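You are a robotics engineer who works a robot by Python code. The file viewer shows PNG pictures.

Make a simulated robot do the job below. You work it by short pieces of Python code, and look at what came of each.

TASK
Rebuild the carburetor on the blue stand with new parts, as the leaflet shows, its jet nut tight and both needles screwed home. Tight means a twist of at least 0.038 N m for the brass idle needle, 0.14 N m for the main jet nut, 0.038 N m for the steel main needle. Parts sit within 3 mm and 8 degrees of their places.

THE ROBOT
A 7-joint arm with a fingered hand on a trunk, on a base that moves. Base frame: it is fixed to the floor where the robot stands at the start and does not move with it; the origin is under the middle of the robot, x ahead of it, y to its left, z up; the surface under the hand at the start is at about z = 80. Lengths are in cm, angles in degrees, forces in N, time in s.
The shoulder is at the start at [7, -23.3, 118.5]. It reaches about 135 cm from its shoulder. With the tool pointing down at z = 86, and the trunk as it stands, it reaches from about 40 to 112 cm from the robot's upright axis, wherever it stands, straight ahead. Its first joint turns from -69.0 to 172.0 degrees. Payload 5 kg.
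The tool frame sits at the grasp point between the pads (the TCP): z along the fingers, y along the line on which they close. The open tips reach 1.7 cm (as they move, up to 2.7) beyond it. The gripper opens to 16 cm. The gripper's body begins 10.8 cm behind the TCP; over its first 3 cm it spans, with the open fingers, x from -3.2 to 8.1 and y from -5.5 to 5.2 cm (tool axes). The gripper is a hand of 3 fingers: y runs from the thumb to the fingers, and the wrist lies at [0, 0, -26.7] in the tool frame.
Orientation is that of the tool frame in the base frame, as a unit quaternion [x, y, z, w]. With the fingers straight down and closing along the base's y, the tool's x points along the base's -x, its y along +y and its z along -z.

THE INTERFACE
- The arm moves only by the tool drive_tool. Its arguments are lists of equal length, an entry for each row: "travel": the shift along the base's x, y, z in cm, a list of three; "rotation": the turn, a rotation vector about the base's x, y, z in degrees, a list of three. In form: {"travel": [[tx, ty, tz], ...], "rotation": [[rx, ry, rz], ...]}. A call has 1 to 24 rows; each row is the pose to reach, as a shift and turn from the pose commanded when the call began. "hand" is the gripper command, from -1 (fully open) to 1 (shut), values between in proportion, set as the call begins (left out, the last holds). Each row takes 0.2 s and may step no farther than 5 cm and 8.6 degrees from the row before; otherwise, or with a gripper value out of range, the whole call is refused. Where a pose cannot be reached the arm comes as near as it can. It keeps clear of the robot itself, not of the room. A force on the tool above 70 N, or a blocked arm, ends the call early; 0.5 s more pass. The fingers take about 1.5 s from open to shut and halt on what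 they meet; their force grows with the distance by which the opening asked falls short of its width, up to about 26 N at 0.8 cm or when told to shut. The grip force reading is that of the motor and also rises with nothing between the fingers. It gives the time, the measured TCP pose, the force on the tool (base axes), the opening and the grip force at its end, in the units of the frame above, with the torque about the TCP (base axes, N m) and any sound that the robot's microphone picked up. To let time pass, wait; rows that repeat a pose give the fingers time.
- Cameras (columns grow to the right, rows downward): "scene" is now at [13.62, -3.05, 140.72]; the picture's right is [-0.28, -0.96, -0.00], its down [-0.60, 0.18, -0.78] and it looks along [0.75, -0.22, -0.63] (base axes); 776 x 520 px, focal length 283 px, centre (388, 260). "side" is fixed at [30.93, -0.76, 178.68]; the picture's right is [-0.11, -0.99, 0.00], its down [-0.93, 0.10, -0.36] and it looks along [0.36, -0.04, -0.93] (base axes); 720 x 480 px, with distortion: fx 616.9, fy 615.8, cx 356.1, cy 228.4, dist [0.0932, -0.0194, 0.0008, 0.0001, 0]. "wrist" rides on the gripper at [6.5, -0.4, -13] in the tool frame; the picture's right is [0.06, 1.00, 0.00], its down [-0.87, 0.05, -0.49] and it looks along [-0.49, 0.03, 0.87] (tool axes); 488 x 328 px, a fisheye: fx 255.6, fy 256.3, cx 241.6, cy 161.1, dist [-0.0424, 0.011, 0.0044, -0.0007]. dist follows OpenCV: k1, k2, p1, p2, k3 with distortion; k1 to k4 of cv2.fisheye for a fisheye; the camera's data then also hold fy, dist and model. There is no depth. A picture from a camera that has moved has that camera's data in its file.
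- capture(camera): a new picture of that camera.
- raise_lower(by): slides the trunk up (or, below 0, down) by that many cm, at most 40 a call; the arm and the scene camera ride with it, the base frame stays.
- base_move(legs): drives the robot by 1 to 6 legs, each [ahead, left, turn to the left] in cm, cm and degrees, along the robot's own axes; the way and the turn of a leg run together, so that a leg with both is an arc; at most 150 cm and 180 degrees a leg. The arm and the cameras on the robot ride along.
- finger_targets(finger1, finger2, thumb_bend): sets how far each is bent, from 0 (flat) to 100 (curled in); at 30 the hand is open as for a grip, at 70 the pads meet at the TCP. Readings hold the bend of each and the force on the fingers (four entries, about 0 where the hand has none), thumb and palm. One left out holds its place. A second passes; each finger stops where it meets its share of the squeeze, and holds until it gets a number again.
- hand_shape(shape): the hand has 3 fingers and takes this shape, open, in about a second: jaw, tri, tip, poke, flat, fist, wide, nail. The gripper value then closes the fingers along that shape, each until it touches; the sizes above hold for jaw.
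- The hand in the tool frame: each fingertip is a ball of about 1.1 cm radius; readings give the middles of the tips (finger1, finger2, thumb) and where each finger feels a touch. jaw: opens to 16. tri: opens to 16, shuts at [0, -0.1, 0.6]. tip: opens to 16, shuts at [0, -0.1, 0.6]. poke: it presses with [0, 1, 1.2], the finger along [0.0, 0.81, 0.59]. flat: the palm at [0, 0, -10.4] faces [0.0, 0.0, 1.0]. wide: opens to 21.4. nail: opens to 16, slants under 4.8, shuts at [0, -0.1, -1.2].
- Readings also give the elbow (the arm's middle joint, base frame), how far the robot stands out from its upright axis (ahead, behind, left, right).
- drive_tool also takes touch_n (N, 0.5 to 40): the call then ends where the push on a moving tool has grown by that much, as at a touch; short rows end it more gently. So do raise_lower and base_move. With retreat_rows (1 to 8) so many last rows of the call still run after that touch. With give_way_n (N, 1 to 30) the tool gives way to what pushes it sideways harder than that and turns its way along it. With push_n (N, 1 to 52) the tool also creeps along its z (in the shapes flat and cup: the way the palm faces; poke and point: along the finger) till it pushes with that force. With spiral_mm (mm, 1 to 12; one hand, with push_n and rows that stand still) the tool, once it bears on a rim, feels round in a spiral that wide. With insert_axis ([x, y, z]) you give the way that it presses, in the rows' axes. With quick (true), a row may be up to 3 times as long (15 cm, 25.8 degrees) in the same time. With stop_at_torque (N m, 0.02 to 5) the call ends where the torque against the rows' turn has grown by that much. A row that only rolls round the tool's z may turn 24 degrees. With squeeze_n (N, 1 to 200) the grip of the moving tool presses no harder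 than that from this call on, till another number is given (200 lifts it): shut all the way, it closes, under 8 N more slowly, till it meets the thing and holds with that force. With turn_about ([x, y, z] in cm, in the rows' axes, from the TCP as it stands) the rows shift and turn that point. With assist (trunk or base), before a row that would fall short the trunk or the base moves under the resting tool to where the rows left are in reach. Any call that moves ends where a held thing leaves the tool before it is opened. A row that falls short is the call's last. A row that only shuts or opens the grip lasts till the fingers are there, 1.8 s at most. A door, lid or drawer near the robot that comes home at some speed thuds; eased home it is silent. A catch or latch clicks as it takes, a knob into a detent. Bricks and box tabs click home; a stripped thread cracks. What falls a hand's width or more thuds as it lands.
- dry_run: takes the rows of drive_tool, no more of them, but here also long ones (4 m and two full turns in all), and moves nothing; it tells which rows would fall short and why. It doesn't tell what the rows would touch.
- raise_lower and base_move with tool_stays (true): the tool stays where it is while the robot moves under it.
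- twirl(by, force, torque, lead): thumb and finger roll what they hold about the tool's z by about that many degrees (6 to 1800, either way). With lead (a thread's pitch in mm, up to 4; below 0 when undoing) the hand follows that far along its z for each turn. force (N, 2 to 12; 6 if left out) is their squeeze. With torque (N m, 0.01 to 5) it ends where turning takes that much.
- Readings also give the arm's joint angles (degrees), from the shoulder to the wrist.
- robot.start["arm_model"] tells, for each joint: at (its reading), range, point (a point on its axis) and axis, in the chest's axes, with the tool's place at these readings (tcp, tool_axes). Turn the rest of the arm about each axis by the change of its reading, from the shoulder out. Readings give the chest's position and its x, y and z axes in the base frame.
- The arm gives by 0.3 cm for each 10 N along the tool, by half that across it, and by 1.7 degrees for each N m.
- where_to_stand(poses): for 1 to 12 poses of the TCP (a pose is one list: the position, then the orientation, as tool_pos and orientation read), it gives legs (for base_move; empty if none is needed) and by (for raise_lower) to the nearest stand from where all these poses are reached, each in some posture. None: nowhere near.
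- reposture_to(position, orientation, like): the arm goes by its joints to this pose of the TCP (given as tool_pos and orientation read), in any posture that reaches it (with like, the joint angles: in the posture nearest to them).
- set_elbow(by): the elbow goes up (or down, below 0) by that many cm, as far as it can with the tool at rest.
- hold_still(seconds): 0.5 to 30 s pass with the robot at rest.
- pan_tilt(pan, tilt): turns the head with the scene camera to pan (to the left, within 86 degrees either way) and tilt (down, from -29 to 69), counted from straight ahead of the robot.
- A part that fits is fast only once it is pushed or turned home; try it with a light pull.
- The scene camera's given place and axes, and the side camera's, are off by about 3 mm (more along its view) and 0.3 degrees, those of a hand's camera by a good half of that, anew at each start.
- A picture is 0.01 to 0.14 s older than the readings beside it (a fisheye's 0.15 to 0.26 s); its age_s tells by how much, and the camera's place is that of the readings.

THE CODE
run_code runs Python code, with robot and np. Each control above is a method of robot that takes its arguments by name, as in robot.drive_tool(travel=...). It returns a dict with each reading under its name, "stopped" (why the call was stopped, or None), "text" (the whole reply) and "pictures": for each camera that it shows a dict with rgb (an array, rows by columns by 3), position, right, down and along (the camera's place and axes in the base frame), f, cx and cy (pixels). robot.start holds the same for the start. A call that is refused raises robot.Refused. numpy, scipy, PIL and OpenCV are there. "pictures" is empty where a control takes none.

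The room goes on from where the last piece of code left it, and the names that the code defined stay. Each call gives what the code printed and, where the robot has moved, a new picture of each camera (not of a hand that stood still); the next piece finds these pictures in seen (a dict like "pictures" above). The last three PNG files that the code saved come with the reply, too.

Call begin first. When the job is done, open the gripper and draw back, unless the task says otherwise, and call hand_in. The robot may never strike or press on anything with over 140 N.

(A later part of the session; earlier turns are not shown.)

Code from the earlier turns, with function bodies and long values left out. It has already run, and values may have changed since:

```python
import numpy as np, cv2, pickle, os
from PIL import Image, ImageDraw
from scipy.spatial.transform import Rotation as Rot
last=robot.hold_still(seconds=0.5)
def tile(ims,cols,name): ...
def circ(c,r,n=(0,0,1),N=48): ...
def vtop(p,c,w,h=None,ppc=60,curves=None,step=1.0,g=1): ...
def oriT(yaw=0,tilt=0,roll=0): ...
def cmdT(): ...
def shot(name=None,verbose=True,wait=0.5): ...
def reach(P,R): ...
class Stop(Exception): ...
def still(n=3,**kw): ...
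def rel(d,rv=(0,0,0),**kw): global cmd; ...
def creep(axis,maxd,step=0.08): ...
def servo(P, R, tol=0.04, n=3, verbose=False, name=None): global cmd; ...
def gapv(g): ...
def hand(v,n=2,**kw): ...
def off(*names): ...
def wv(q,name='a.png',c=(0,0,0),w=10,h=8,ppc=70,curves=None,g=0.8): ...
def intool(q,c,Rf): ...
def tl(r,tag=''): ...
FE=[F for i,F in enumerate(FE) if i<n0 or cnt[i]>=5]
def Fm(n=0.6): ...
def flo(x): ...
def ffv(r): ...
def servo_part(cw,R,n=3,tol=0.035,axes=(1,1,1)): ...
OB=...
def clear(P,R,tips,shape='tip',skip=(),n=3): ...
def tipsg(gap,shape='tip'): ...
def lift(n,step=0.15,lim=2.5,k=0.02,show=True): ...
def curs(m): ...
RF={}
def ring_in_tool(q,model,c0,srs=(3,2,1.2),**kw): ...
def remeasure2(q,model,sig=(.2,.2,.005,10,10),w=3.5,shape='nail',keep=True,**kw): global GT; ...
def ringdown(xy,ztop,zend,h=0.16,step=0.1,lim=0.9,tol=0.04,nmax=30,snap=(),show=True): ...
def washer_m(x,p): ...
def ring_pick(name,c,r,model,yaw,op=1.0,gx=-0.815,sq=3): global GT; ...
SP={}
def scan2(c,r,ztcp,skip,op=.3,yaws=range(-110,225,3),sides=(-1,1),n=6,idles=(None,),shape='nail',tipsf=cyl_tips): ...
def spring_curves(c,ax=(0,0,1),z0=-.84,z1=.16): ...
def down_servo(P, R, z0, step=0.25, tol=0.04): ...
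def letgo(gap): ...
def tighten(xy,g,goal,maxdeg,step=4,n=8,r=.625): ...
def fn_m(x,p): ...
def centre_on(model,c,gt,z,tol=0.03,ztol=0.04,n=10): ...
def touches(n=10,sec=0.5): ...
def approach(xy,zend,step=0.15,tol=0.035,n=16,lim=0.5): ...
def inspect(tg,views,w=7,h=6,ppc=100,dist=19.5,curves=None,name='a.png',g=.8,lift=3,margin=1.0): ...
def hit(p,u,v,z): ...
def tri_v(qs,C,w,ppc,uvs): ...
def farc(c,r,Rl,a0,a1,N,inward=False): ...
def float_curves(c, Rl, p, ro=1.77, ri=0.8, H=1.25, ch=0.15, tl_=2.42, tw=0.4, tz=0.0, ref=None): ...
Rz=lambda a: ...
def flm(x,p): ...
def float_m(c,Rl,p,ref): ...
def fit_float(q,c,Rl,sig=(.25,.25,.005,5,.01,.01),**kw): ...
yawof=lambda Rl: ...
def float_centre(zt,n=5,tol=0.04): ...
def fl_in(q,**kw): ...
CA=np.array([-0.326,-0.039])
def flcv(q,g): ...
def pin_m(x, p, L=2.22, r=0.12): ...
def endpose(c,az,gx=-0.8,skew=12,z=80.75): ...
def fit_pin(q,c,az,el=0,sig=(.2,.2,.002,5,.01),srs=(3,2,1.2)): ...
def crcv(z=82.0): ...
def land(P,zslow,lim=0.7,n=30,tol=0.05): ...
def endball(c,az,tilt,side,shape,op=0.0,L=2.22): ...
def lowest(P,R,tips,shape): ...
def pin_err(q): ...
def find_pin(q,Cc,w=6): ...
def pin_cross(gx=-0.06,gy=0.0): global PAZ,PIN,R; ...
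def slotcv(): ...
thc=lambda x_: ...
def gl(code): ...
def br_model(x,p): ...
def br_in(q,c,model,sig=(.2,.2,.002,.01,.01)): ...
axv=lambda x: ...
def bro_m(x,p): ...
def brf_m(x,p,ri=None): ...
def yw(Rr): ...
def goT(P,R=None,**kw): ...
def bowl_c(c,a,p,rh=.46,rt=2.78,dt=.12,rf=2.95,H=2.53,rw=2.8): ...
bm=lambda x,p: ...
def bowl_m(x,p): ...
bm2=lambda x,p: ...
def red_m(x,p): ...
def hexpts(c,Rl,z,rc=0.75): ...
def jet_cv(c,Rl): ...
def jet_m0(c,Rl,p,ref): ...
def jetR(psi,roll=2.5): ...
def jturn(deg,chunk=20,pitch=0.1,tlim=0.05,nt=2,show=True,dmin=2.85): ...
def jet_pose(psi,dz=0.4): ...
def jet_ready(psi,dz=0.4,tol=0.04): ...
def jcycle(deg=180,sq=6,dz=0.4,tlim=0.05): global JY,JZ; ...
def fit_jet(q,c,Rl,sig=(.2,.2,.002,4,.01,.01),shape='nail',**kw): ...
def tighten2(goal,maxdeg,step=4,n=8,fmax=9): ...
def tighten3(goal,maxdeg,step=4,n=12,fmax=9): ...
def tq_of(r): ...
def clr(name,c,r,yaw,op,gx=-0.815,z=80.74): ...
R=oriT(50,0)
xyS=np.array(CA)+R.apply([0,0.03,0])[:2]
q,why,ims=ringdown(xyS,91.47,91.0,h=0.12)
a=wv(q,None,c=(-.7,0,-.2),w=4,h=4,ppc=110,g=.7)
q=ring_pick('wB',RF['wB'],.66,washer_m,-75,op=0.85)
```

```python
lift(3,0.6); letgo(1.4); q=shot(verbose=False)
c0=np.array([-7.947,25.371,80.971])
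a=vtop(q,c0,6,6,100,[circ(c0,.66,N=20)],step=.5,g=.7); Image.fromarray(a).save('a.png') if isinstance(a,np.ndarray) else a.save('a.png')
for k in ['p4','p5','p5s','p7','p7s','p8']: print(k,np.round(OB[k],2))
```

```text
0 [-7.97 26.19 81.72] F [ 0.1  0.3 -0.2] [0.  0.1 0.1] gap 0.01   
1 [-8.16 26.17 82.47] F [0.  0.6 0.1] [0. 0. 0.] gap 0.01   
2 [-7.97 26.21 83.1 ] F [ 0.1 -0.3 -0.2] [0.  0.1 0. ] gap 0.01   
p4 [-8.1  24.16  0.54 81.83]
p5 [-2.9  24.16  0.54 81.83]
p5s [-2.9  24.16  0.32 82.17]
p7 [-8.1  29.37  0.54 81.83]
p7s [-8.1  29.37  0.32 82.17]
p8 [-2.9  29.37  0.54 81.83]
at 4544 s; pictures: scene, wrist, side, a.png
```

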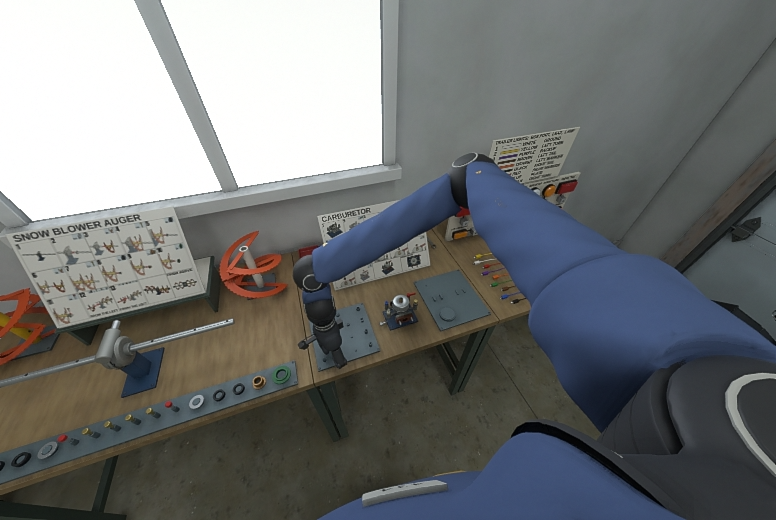

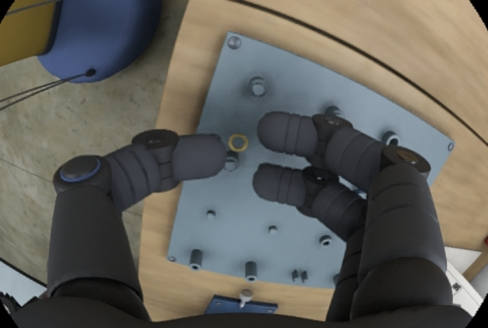

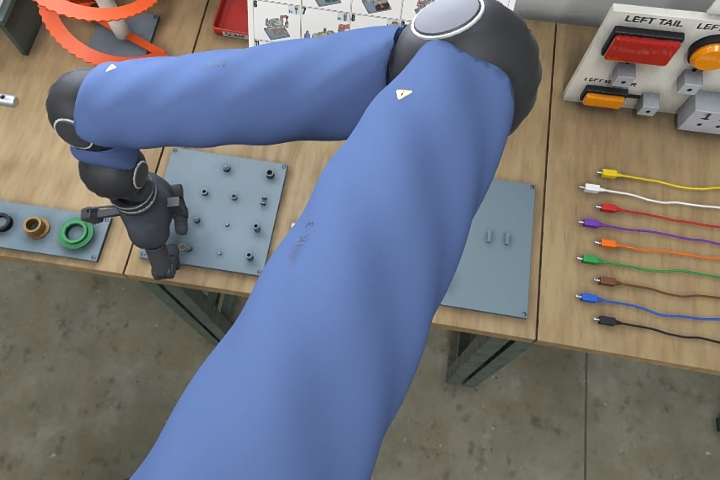

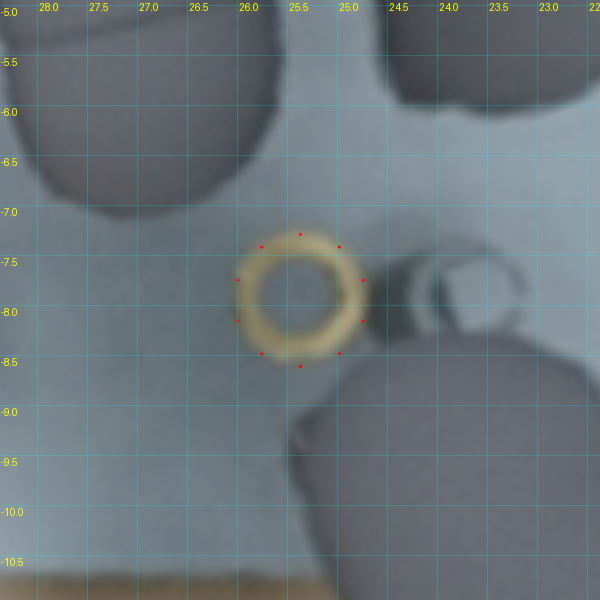

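```python
x,ct=ring_in_tool(q,washer_m,c0); print(x); cW=x[:3].copy()
def clr2(name,c,r,yaw,op,gx=-0.815,z=80.74,tilt=0):
    R=oriT(yaw,tilt); P=np.r_[(np.r_[c[:2],0]-R.apply([gx,0,-0.2]))[:2],z]; res=[]
    g0=2*r-1+op+.1; g1=2*r-0.97
    for g in np.linspace(g0,g1,4): res.append(clear(P,R,tipsg(g,'nail'),'nail',skip=(name,),n=1)[0])
    t_=tipsg(g1,'nail'); 
    for y1 in (1.0,0.8): t_[0][1]=y1; res.append(clear(P,R,t_,'nail',skip=(name,),n=1)[0])
    return min(res)
for op in (0.85,0.6):
  for gx in (-0.815,0.815):
    best=sorted([(clr2('wB',cW,.66,y,op,gx),y) for y in range(-100,221,2)],key=lambda o:-o[0][0]); sel=[]
    for b in best:
        if all(abs(b[1]-s[1])>12 for s in sel): sel.append(b)
        if len(sel)==4: break
    print(op,gx,sel)
print([(y,clr2('wB',cW,.66,y,.85)) for y in range(-100,-60,4)])
```

```text
[-7.925 25.382 80.971  0.     0.   ]
0.85 -0.815 [((0.12, 'p7', 'f1'), -78), ((0.01, 'p4', 'f2'), 132), ((-0.16, 'p7', 'f1'), -64), ((-0.18, 'p4', 'f1'), 118)]
0.85 0.815 [((0.01, 'p4', 'f1'), 214), ((-0.12, 'p4', 'th'), -100), ((-0.23, 'p7', 'f2'), 18), ((-0.23, 'p4', 'f1'), 200)]
0.6 -0.815 [((0.12, 'p7', 'f1'), -78), ((0.01, 'p4', 'f2'), 132), ((-0.16, 'p5', 'f2'), -100), ((-0.16, 'p7', 'f1'), -64)]
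0.6 0.815 [((0.01, 'p4', 'f1'), 214), ((-0.12, 'p4', 'th'), -100), ((-0.23, 'p7', 'f2'), 18), ((-0.23, 'p4', 'f1'), 200)]
[(-100, (-0.25, 'p5', 'f2')), (-96, (-0.32, 'p5s', 'f2')), (-92, (-0.32, 'p5s', 'f2')), (-88, (-0.25, 'p5', 'f2')), (-84, (-0.13, 'p5', 'f2')), (-80, (0.03, 'p5', 'f2')), (-76, (0.09, 'p7', 'f1')), (-72, (0.03, 'p7', 'f1')), (-68, (-0.05, 'p7', 'f1')), (-64, (-0.16, 'p7', 'f1'))]
at 4544 s; pictures: none, as the robot has not moved
```

```python
def ring_set(name,c,r,model,yaw,op=1.0,gx=-0.815,sq=3,tolx=0.04):
    hand(gapv(2*r-1.0+op+0.1),4,squeeze_n=sq); off(name)
    R=oriT(yaw,0); c=np.array(c[:3],float); P=np.r_[(c-R.apply([gx,0,0]))[:2],80.74]
    goT(np.r_[P[:2],max(cmdT()[0][2],83)],R); q=servo(P+[0,0,1.7],R,n=2,tol=0.06)
    x,ct=ring_in_tool(q,model,c); c=x[:3]; print('ring',c,q['nf'])
    h=creep((0,0,-1),1.3,0.2)
    if h: tl(last); raise Stop('touch on the way down')
    for i in range(6):
        q=shot(verbose=False); x,ct=ring_in_tool(q,model,c,usemask=False); e=R.apply([ct[0]-gx,ct[1],0])
        if np.abs(e).max()<0.04: break
        rel(e*0.7)
    h=creep((0,0,-1),0.6,0.06); tl(last)
    for i in range(6):
        q=shot(verbose=False); x,ct=ring_in_tool(q,model,c,usemask=False); print('  ring in tool',ct)
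        if abs(ct[0]-gx)<tolx and abs(ct[1])<0.12: break
        rel(R.apply([ct[0]-gx,ct[1],0])*0.7)
    r_=still(5,push_n=2.5); tl(r_); q=shot(verbose=False); x,ct=ring_in_tool(q,model,c,usemask=False); print('  ring in tool',ct,q['true'][0])
    return q,x,ct
q,x,ct=ring_set('wB',cW,.66,washer_m,-78,op=0.7,gx=-0.75)
ims=[wv(q,None,c=(-.7,0,-.2),w=4,h=4,ppc=100,curves=curs(washer_m(x,q)),g=.7)]
r=still(9,push_n=3,hand=1,squeeze_n=3); tl(r); r=still(3,push_n=3); tl(r); print(last['fingertips'])
q=shot(verbose=False); print(q['true'][0]); ims.append(wv(q,None,c=(-.7,0,-.2),w=4,h=4,ppc=100,g=.7)); tile(ims,2,'a.png')
```

```text
ring [-7.945 25.345 80.971] 12
 t 4558.0 z 80.64 gap 1.18 gf 0.1 ff [1.0, 0.0, 1.1] touch [[1.55, 1.61, -0.07], None, [0.08, -1.81, -0.09]] 
  ring in tool [-0.802  0.017 -0.244]
  ring in tool [-0.801  0.016 -0.25 ]
  ring in tool [-0.697  0.087 -0.241]
  ring in tool [-0.748 -0.022 -0.244]
 t 4562.4 z 80.73 gap 1.14 gf 0.1 ff [0.8, 1.4, 1.5] touch [[1.52, 1.55, -0.06], [-1.52, 1.6, -0.23], [0.01, -1.83, -0.19]] 
  ring in tool [-0.781 -0.065 -0.239] [-8.069 26.139 80.734]
 t 4564.9 z 80.74 gap 0.34 gf 3.9 ff [0.1, 4.3, 3.1] touch [None, [-1.27, 0.92, -0.2], [-0.6, -0.8, -0.21]] 
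 t 4565.7 z 80.74 gap 0.34 gf 2.6 ff [0.0, 4.4, 3.1] touch [None, [-1.21, 0.89, -0.24], [-0.59, -0.77, -0.22]] 
[[1.55, 1.04, -1.29], [-1.52, 1.32, -1.2], [0.01, -1.45, -1.27]]
[-8.014 26.146 80.728]
at 4566 s; pictures: scene, wrist, side, a.png
```

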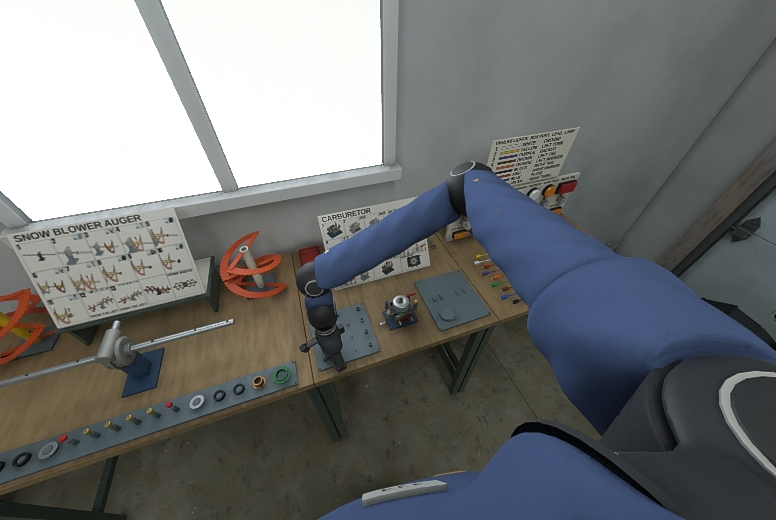

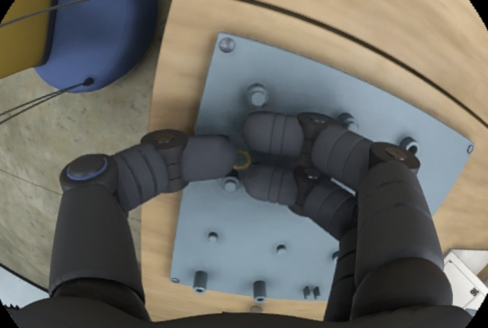

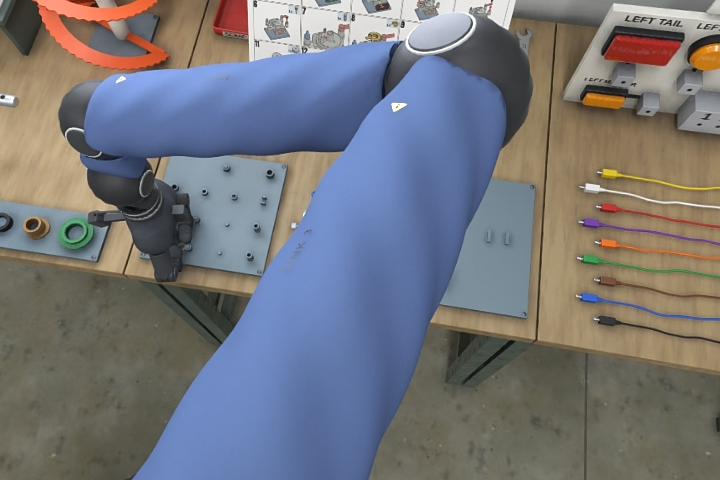

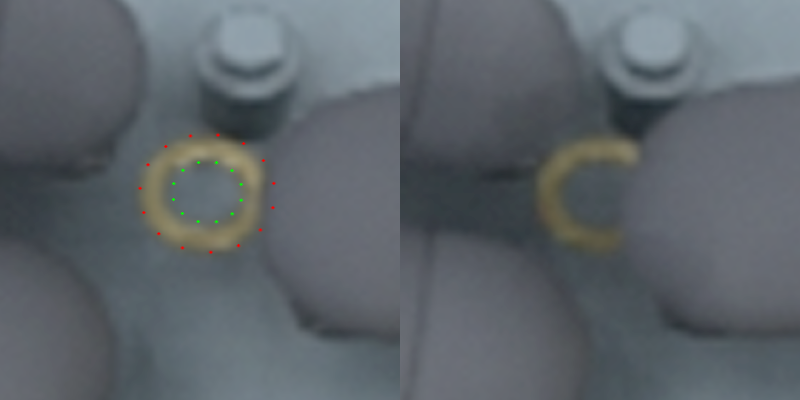

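```python
R=cmdT()[1]; rel(R.apply([0.03,0,0])+[0,0,0.15]); tl(last)
for i in range(4): rel((0,0,0.15)); print(ffv(last),last['finger_gap'],np.round(last['wrist_force'],1))
q=shot(verbose=False); GT=(np.array([-0.78,-0.03,-0.2]),Rot.from_euler('x',180,degrees=True))
x,m=remeasure2(q,washer_m); wv(q,'a.png',c=(-.7,0,-.2),w=4,h=4,ppc=120,curves=curs(m(x,q)),g=.7); tl(last)
```

```text
t 4566.8 z 80.76 gap 0.33 gf 3.5 ff [0.0, 3.8, 2.8] touch [None, [-1.09, 0.79, -0.17], [-0.73, -0.7, -0.17]] 
[0.  2.3 2.3] 0.3 [ 0.5 -0.1  0.2]
[0.  2.1 2.3] 0.3 [0.1 0.3 0.9]
[0.  2.2 2.1] 0.3 [-0.7  0.  -0.5]
[0.  2.2 2.2] 0.3 [ 0.5 -0.2  0.4]
  fit [-7.877 25.457 81.597  2.096  1.939] n 37 med 0.18
  in tool [-0.761 -0.024 -0.2  ] [-0.041  0.026 -0.999]
 t 4569.6 z 81.46 gap 0.3 gf 2.5 ff [0.0, 2.2, 2.3] touch [None, [-0.9, 0.59, -0.18], [-0.74, -0.61, -0.19]]
at 4570 s; pictures: scene, wrist, side, a.png
```

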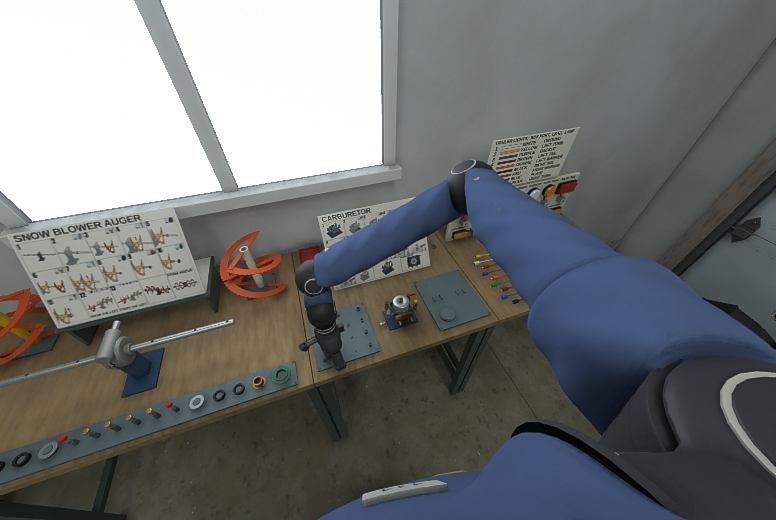

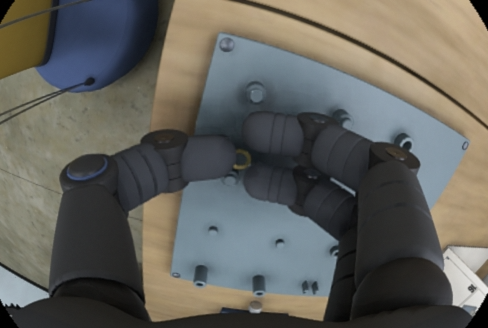

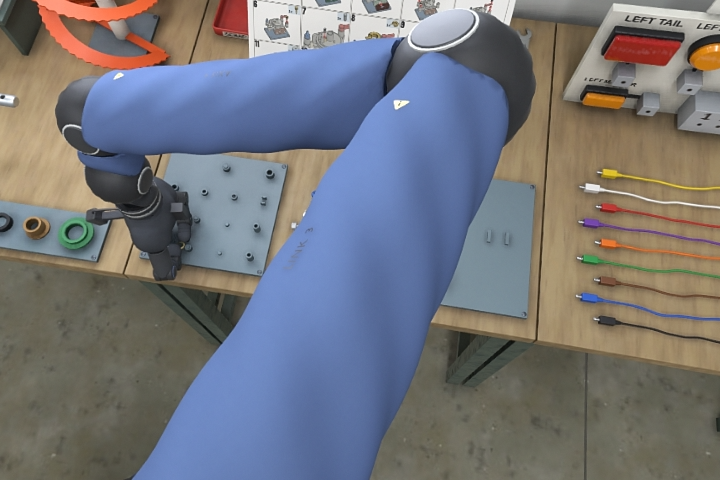

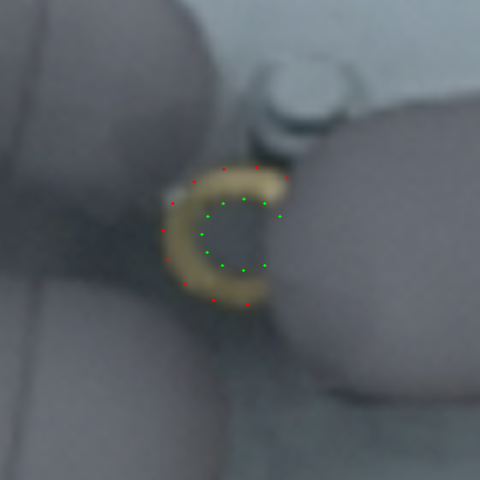

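```python
lift(5,0.25); lift(2,1.0)
p0=cmdT()[0]; goT(np.r_[p0[:2],88],step=1.5); goT(np.r_[-4,16,94.5],oriT(0,0),step=1.5,rstep=6); tl(last)
q=shot(verbose=False); x,m=remeasure2(q,washer_m)
R=oriT(50,0); goT(np.r_[(np.r_[CA,0]-R.apply(GT[0]))[:2],94.5],R,step=1.5,rstep=6)
q=servo_part(np.r_[xyS,92.1],R)
x,m=remeasure2(q,washer_m,keep=False)
cv=curs(m(x,q))+[circ(np.r_[xyS,91.47],.37,N=20)]
wv(q,'a.png',c=(-.7,0,0),w=5,h=4,ppc=120,curves=cv,g=.7); tl(last)
```

```text
0 [-8.12 26.17 81.62] F [0.2 0.  0. ] [0.  2.3 2.2] gap 0.3   
1 [-8.17 26.16 81.88] F [0.1 0.  0.3] [0.  2.2 2.1] gap 0.3   
2 [-8.22 26.12 82.3 ] F [ 0.1 -0.3 -0.3] [0.1 2.2 2.2] gap 0.3   
3 [-8.25 26.26 82.42] F [ 0.4  0.  -0.2] [0.  2.2 2.2] gap 0.3   
4 [-8.11 26.19 82.63] F [ 0.1  0.1 -0. ] [0.  2.1 2.1] gap 0.3   
0 [-8.08 26.32 83.62] F [ 0.3  0.2 -0.3] [0.1 2.2 2.3] gap 0.3   
1 [-8.15 26.27 84.72] F [-0.2  0.1  0.2] [0.  2.3 2.2] gap 0.3   
 t 4581.6 z 94.24 gap 0.3 gf 2.7 ff [0.1, 2.2, 2.3] touch [None, [-0.88, 0.59, -0.19], [-0.69, -0.54, -0.2]] 
  fit [-3.214 15.867 94.517 -0.363  1.515] n 37 med 0.17
  in tool [-0.761 -0.058 -0.2  ] [-0.026  0.004 -1.   ]
  part [-0.402 -0.127 91.965] n 56
  part [-0.407 -0.026 92.07 ] n 55
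  part [-0.348  0.004 92.127] n 55
  fit [-0.365  0.015 92.127 -2.752  6.16 ] n 37 med 0.36
  in tool [-0.758 -0.038 -0.2  ] [-0.106 -0.052 -0.993]
 t 4589.4 z 91.9 gap 0.3 gf 3.2 ff [0.1, 2.3, 2.2] touch [None, [-0.9, 0.57, -0.29], [-0.7, -0.6, -0.15]]
at 4589 s; pictures: scene, wrist, side, a.png
```

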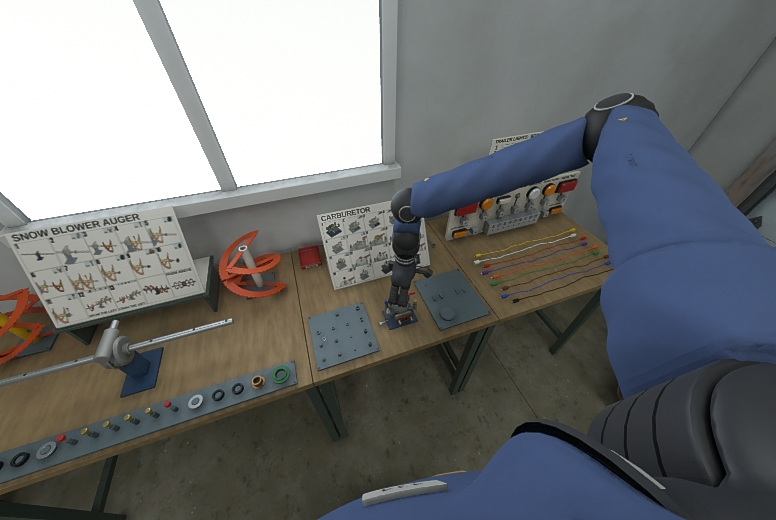

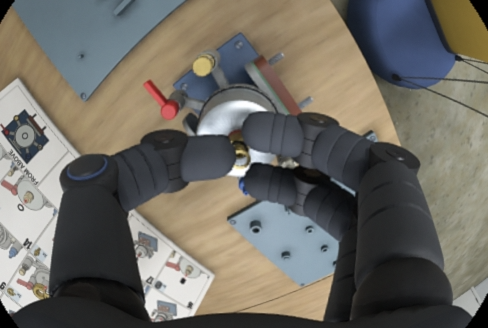

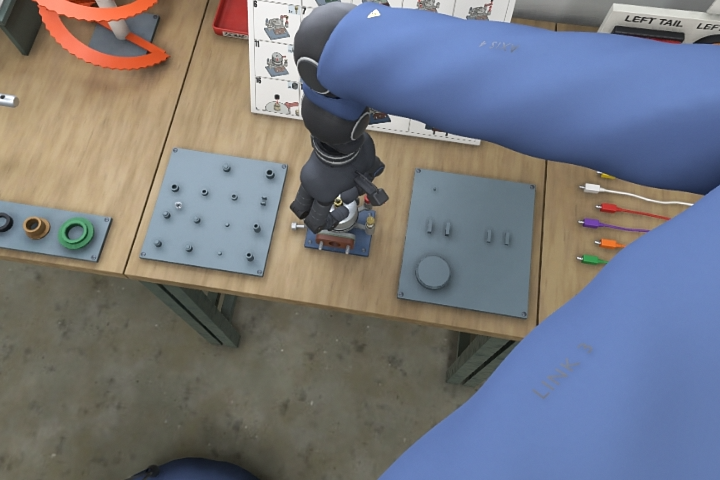

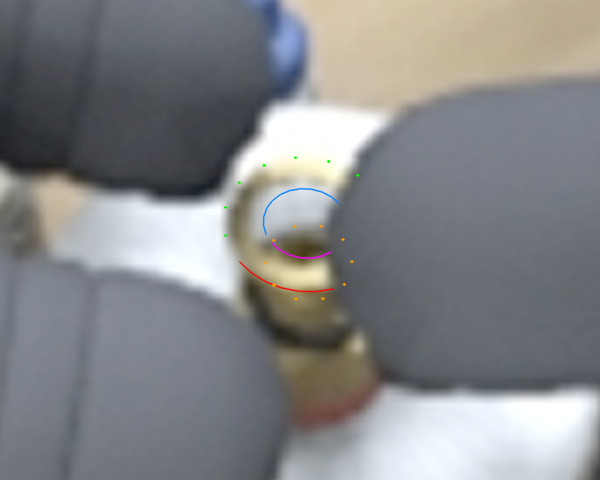

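```python
GT=(np.array([-0.76,-0.04,-0.2]),GT[1])
xyS=np.array(CA)+R.apply([0,0.015,0])[:2]
q,why,ims=ringdown(xyS,91.47,91.24,h=0.12); print(why); tile(ims[-12:],6,'a.png'); tl(last)
```

```text
0 e [-0.   -0.01] z 91.93 F [0.  0.  0.4] [0.  2.2 2.2] 
1 e [-0.04 -0.03] z 91.71 F [ 0.  -0.2 -0.3] [0.  2.3 2.2] 
2 e [0.03 0.  ] z 91.64 F [0.4 0.4 0.4] [0.  2.2 2.2] 
3 e [-0.02 -0.  ] z 91.47 F [ 0.4  0.3 -0.3] [0.  2.2 2.1] 
4 e [0.02 0.02] z 91.41 F [ 0.3  0.2 -0.2] [0.1 2.2 2.2] 
5 e [ 0.03 -0.06] z 91.27 F [-0.3  0.3  0.1] [0.  2.2 2.2] 
6 e [0.02 0.01] z 91.27 F [ 0.1 -0.7  0.1] [0.  2.1 2.4] 
7 e [-0.02  0.04] z 91.23 F [ 0.  -1.3  0.3] [0.  2.  3.3] 
force
 t 4599.5 z 91.08 gap 0.32 gf 2.8 ff [0.0, 2.0, 3.3] touch [None, [-0.93, 0.57, -0.22], [-0.75, -0.67, -0.14]]
at 4600 s; pictures: scene, wrist, side, a.png
```

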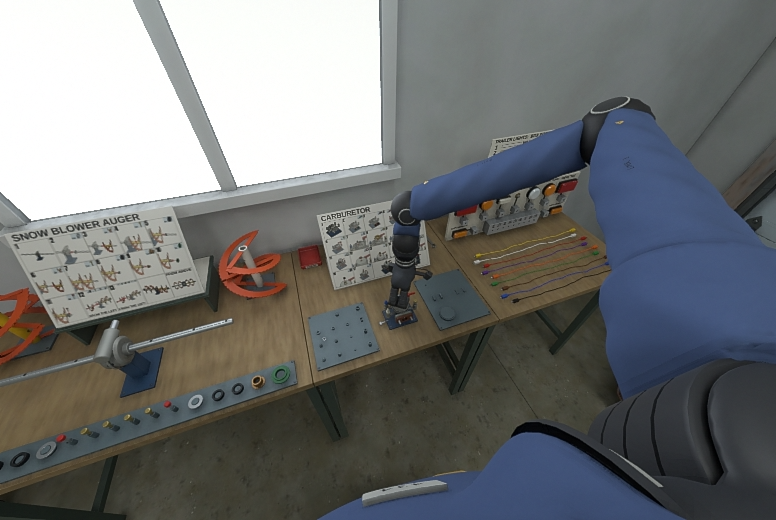

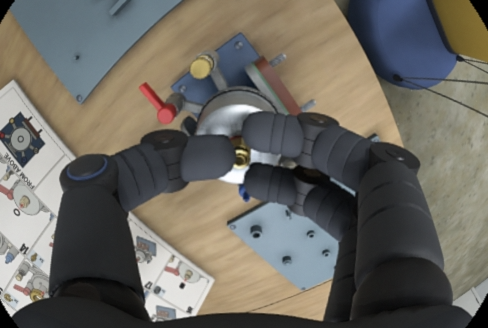

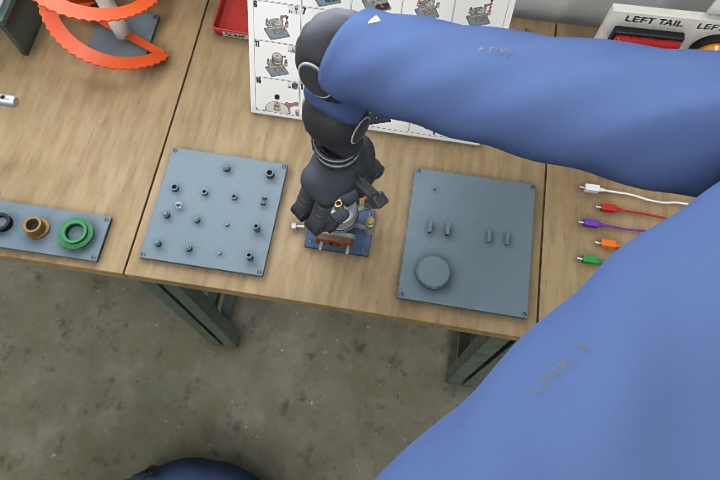

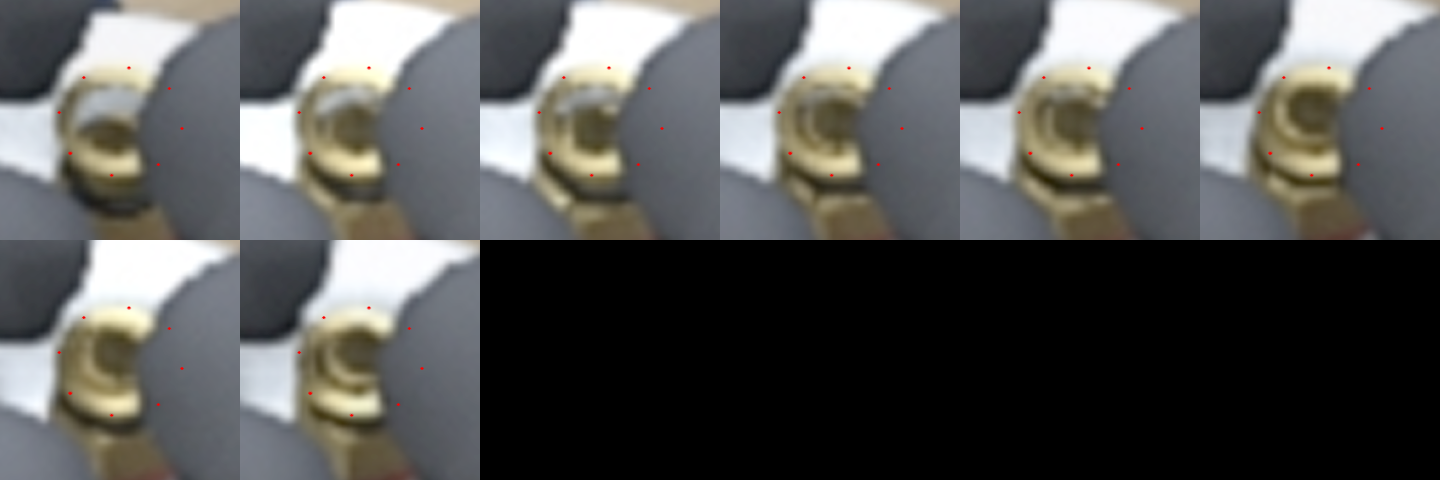

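```python
rel((0,-0.04,-0.03)); print(Fm(0.6).round(1),ffv(last))
rr=hand(1,3,squeeze_n=1); letgo(1.3); tl(last)
q=shot(verbose=False); a=wv(q,None,c=(-.7,0,-.2),w=4,h=4,ppc=110,g=.7)
lift(5,0.8)
qs=inspect(np.r_[CA,90.9],[(50,30),(140,30)],w=4,h=4,ppc=110,curves=None,dist=17.5,name='b.png')
Image.fromarray(a).save('a.png')
```

```text
[ 0.7 -1.4  0.1] [0.  1.9 3.1]
 t 4604.5 z 91.01 gap 1.1 gf 0.1 ff [0.1, 0.0, 0.0] touch None 
0 [-0.86 -0.53 91.73] F [ 0.   0.2 -0.2] [0.  0.1 0. ] gap 1.1   
1 [-0.92 -0.62 92.7 ] F [-0.2  0.6  0.2] [0.1 0.  0. ] gap 1.1   
2 [-0.99 -0.54 93.4 ] F [ 0.  -0.1 -0. ] [0.  0.1 0. ] gap 1.1   
3 [-0.88 -0.55 94.31] F [ 0.5  0.2 -0.3] [0.1 0.  0. ] gap 1.1   
4 [-0.93 -0.55 94.84] F [-0.2 -0.1 -0.1] [0.  0.  0.1] gap 1.1
at 4620 s; pictures: scene, wrist, side, b.png, a.png
```

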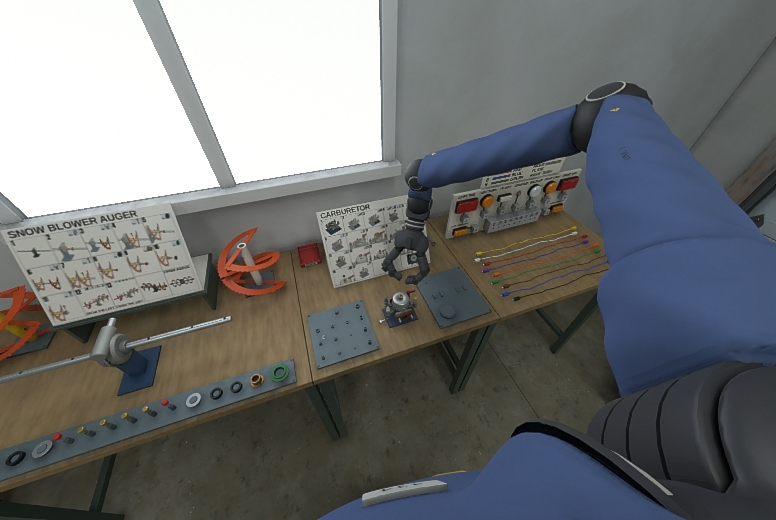

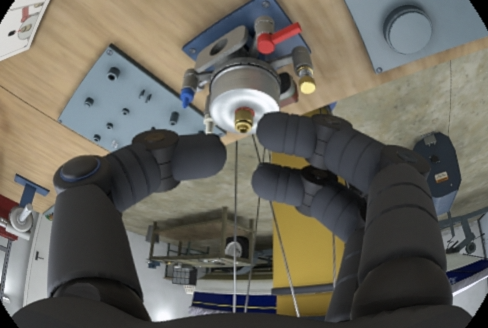

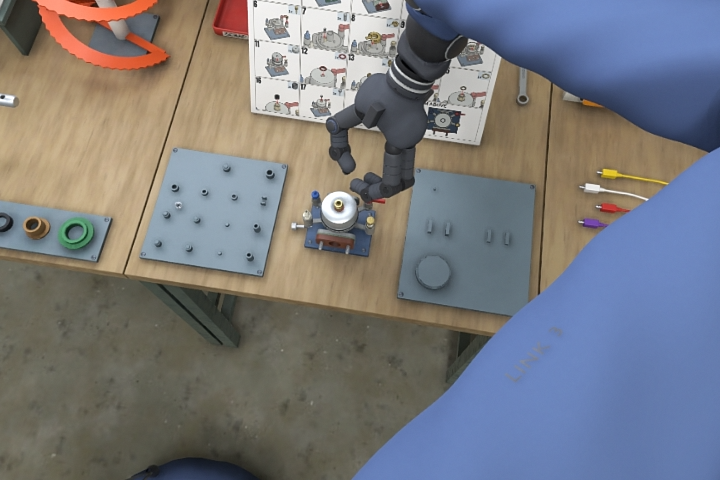

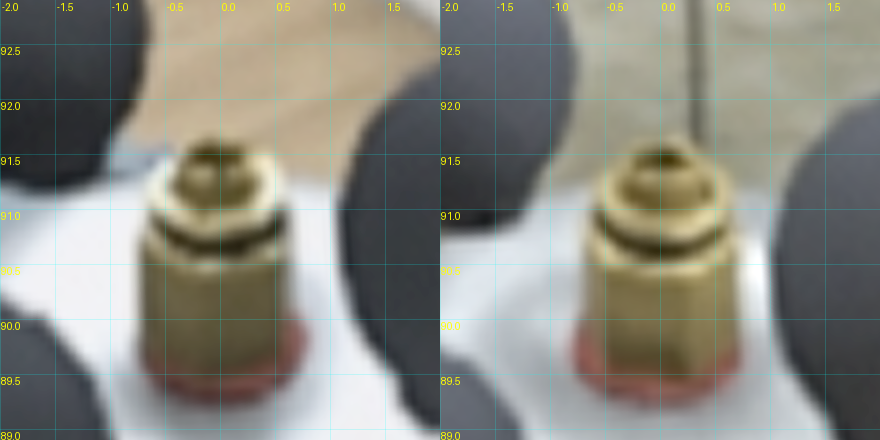

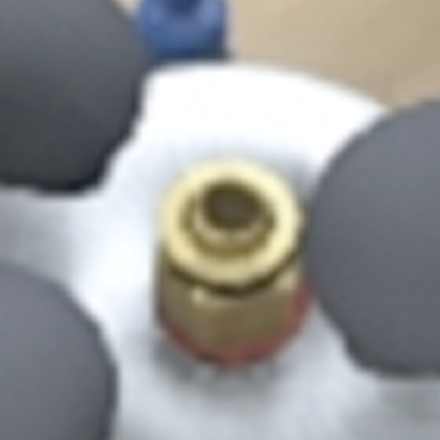

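```python
import linecache
ks=sorted([k for k in linecache.cache if k.startswith('code')],key=lambda s:int(s[4:]))
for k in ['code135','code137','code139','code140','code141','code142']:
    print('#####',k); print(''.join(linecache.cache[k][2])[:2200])
OB.pop('wB',None); OB['jetN']=(CA[0],CA[1],.76,91.25)
for z in (80.8,81.0,81.15):
    for o in scan2(SP['spr1'],.52,z,('spr1',),n=6,yaws=range(-100,221,2)): print(z,o)
```

```text
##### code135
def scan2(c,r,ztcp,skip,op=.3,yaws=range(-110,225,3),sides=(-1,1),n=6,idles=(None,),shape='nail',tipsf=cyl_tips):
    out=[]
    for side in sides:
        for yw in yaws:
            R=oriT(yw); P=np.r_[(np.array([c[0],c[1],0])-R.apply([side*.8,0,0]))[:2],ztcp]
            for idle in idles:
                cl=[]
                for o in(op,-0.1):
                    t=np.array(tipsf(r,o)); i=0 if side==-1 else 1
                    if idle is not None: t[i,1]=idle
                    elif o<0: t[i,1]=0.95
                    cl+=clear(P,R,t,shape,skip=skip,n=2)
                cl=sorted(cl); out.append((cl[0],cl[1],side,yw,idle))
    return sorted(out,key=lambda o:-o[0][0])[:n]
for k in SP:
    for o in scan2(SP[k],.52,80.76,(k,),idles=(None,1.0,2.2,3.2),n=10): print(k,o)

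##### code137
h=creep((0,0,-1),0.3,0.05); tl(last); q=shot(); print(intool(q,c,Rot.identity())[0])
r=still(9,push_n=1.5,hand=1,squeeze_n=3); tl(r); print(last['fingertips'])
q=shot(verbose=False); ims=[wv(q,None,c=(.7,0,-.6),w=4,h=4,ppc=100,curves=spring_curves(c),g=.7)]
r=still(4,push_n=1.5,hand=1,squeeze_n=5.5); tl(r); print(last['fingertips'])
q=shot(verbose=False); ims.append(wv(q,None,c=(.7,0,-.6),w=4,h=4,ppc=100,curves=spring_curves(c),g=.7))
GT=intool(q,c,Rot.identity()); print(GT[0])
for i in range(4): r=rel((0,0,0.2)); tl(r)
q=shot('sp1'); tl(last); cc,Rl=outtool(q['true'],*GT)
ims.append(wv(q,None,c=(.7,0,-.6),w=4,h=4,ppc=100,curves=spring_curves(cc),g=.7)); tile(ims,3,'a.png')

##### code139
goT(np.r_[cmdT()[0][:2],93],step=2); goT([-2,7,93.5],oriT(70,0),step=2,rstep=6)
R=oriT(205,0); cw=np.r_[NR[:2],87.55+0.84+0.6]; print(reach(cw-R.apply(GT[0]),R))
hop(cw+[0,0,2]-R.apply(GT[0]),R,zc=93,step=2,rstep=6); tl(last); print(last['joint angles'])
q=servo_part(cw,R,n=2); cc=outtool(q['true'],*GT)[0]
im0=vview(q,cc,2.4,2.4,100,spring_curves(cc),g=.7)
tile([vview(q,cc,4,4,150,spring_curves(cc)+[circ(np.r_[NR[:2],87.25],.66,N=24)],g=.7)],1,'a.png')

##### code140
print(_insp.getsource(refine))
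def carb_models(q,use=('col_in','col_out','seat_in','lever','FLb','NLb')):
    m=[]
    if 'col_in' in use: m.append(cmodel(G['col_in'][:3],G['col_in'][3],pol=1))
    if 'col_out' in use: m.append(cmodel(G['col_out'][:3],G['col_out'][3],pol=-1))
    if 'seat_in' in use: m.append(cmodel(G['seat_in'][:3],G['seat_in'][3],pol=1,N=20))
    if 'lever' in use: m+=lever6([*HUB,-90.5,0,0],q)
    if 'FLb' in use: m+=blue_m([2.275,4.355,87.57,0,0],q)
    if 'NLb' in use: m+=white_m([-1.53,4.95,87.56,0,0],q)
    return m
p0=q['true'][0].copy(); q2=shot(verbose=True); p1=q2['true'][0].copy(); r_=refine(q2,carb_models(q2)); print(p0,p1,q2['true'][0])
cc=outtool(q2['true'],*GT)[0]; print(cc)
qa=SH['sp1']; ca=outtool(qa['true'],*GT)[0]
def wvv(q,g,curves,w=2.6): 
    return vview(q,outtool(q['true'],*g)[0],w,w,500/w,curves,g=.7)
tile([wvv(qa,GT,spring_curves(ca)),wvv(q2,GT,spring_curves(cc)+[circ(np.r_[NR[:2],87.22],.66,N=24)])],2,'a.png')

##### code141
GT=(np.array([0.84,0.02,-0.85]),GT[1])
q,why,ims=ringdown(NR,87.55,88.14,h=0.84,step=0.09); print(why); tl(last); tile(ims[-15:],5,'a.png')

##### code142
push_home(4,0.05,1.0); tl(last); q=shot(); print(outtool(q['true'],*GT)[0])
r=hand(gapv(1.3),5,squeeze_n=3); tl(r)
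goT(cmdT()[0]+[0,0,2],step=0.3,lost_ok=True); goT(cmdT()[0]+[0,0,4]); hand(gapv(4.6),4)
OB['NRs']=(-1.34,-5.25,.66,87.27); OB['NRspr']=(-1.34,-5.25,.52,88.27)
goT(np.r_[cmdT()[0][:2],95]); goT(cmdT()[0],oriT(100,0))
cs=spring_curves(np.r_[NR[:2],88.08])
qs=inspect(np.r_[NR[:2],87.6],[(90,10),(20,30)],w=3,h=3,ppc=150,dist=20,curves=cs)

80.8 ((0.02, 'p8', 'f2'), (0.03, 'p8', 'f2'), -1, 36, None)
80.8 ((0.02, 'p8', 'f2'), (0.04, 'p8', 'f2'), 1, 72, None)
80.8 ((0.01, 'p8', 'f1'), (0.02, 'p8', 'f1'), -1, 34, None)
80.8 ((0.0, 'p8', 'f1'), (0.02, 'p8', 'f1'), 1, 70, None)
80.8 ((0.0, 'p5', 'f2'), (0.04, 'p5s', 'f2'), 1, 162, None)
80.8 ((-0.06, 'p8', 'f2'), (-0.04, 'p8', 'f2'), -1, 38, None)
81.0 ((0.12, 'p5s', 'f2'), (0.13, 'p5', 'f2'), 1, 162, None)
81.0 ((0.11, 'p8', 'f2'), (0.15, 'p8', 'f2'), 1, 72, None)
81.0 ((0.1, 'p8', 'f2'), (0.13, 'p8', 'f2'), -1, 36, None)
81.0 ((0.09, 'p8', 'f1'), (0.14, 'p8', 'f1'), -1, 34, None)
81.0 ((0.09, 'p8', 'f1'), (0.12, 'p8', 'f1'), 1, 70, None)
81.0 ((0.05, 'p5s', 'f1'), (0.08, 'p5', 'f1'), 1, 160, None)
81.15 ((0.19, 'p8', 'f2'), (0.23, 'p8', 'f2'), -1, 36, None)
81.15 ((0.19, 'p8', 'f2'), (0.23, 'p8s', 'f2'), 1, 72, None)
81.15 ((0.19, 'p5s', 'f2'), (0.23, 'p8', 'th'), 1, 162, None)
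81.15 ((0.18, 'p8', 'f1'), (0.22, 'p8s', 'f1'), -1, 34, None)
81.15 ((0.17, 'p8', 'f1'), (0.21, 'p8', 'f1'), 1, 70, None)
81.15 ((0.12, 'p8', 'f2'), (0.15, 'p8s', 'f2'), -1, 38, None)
at 4620 s; pictures: none, as the robot has not moved
```

```python
goT(np.r_[cmdT()[0][:2],98],oriT(130,0)); goT(np.r_[-2,18,95],oriT(35,0))
cS=np.r_[SP['spr1'][:2],81.66]; gx=-0.79
hand(gapv(0.9),4,squeeze_n=4); print(last['fingertips'],[F['name'] for F in FE if not F.get('off')])
R=oriT(35,0); PS=np.r_[(cS-R.apply([gx,-0.05,0]))[:2],80.95]; print(clear(PS,R,last['fingertips'],'nail',skip=('spr1',)),reach(PS,R))
goT(PS+[0,0,4.5],R); q=servo(PS+[0,0,2.0],R,n=4,tol=0.05); print(q['nf'],q['true'][0]-PS)
p8c=[circ(np.r_[-2.9,29.37,81.83],.52,N=20),circ(np.r_[-2.9,29.37,82.17],.32,N=20)]
wv(q,'a.png',c=(-.7,0,1),w=7,h=6,ppc=120,curves=spring_curves(cS)+p8c,g=.7);
```

```text
[[1.5, 1.48, -1.11], [-1.44, 1.51, -1.03], [-0.02, -1.57, -1.34]] ['Ls0', 'Ls2', 'Rs0', 'Rs2', 'Rs3', 'ring', '', '', '', '', '', '', '', '', '', '', '', '', '', '', '', '', '', '', '', '', '', '', '', '', '', '', '', '', '', '', '', '', '', '', '', '', '', '', '', '', '', '', '', '', '', '', '', '', '', '', '', '', '', '', '', '', '', '', '', '', '', '', '', '', '', '', '', '', '', '', '', '', '', '', '', '', '', '', '', '', '', '', '', '', '', '', '', '', '', '', '', '', '', '', '', '', '', '', '', '', '', '', '', '', '', '', '', '', '', '', '', '', '', '', '', '', '', '', '', '', '', '', '', '', '', '', '', 'st0', 'st1', '', '', '', '', '', '', '', '', '', '', '', '', '', '', '', '', '', '', '', '', '', '', '', '', '', '']
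[(0.0, 'p8', 'f2'), (0.16, 'p8s', 'f2'), (0.39, 'holdB', 'th')] (array([  79.,   20., -111.,   98.,  -67.,  -13.,   42.]), np.True_, np.float64(17.1))
11 [0.034 0.043 1.978]
at 4629 s; pictures: scene, wrist, side, a.png
```

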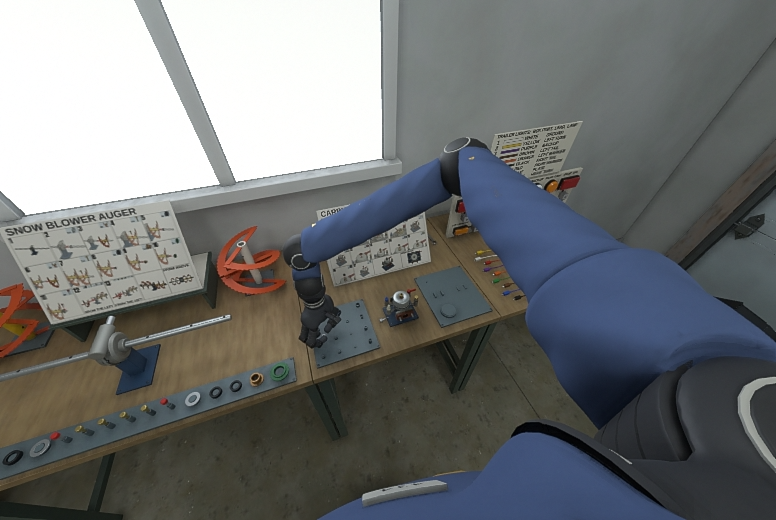

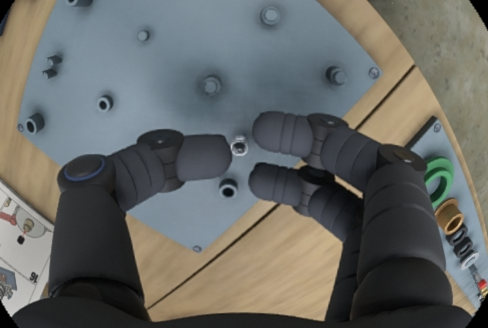

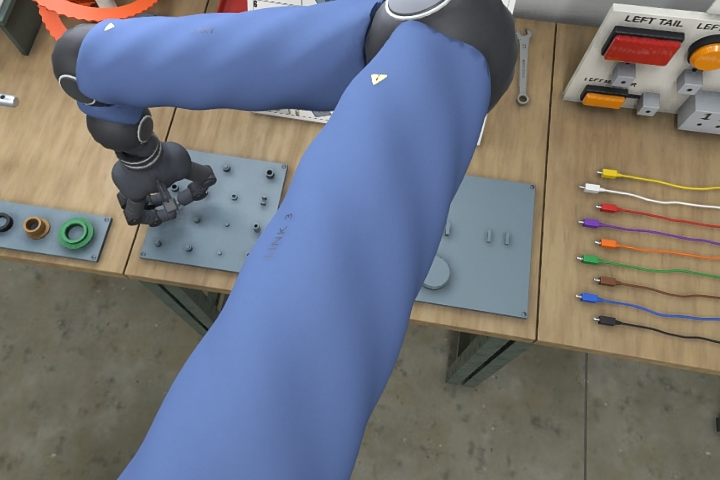

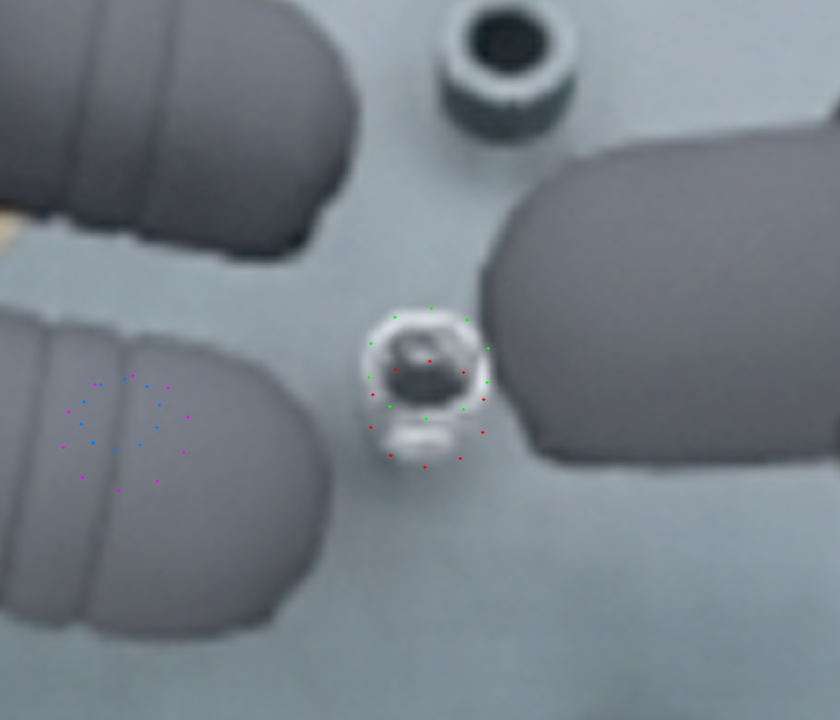

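```python
R=oriT(34.2,0); PS=np.r_[(cS-R.apply([gx,-0.05,0]))[:2],80.97]; print(clear(PS,R,last['fingertips'],'nail',skip=('spr1',)))
goT(cmdT()[0],R)
q,h=down_servo(PS,R,2.0,step=0.2); tl(last); print(h,q['true'][0]-PS,intool(q,cS,Rot.identity())[0])
wv(q,'a.png',c=(-.7,0,-.5),w=7,h=6,ppc=120,curves=spring_curves(cS)+p8c,g=.7);
```

```text
[(0.04, 'p8', 'f2'), (0.16, 'p8s', 'f1'), (0.44, 'holdB', 'th')]
 t 4641.3 z 80.86 gap 0.86 gf 0.1 ff [0.1, 0.1, 0.0] touch None 
False [-0.004  0.018 -0.033] [-0.784 -0.067 -0.722]
at 4641 s; pictures: scene, wrist, side, a.png
```

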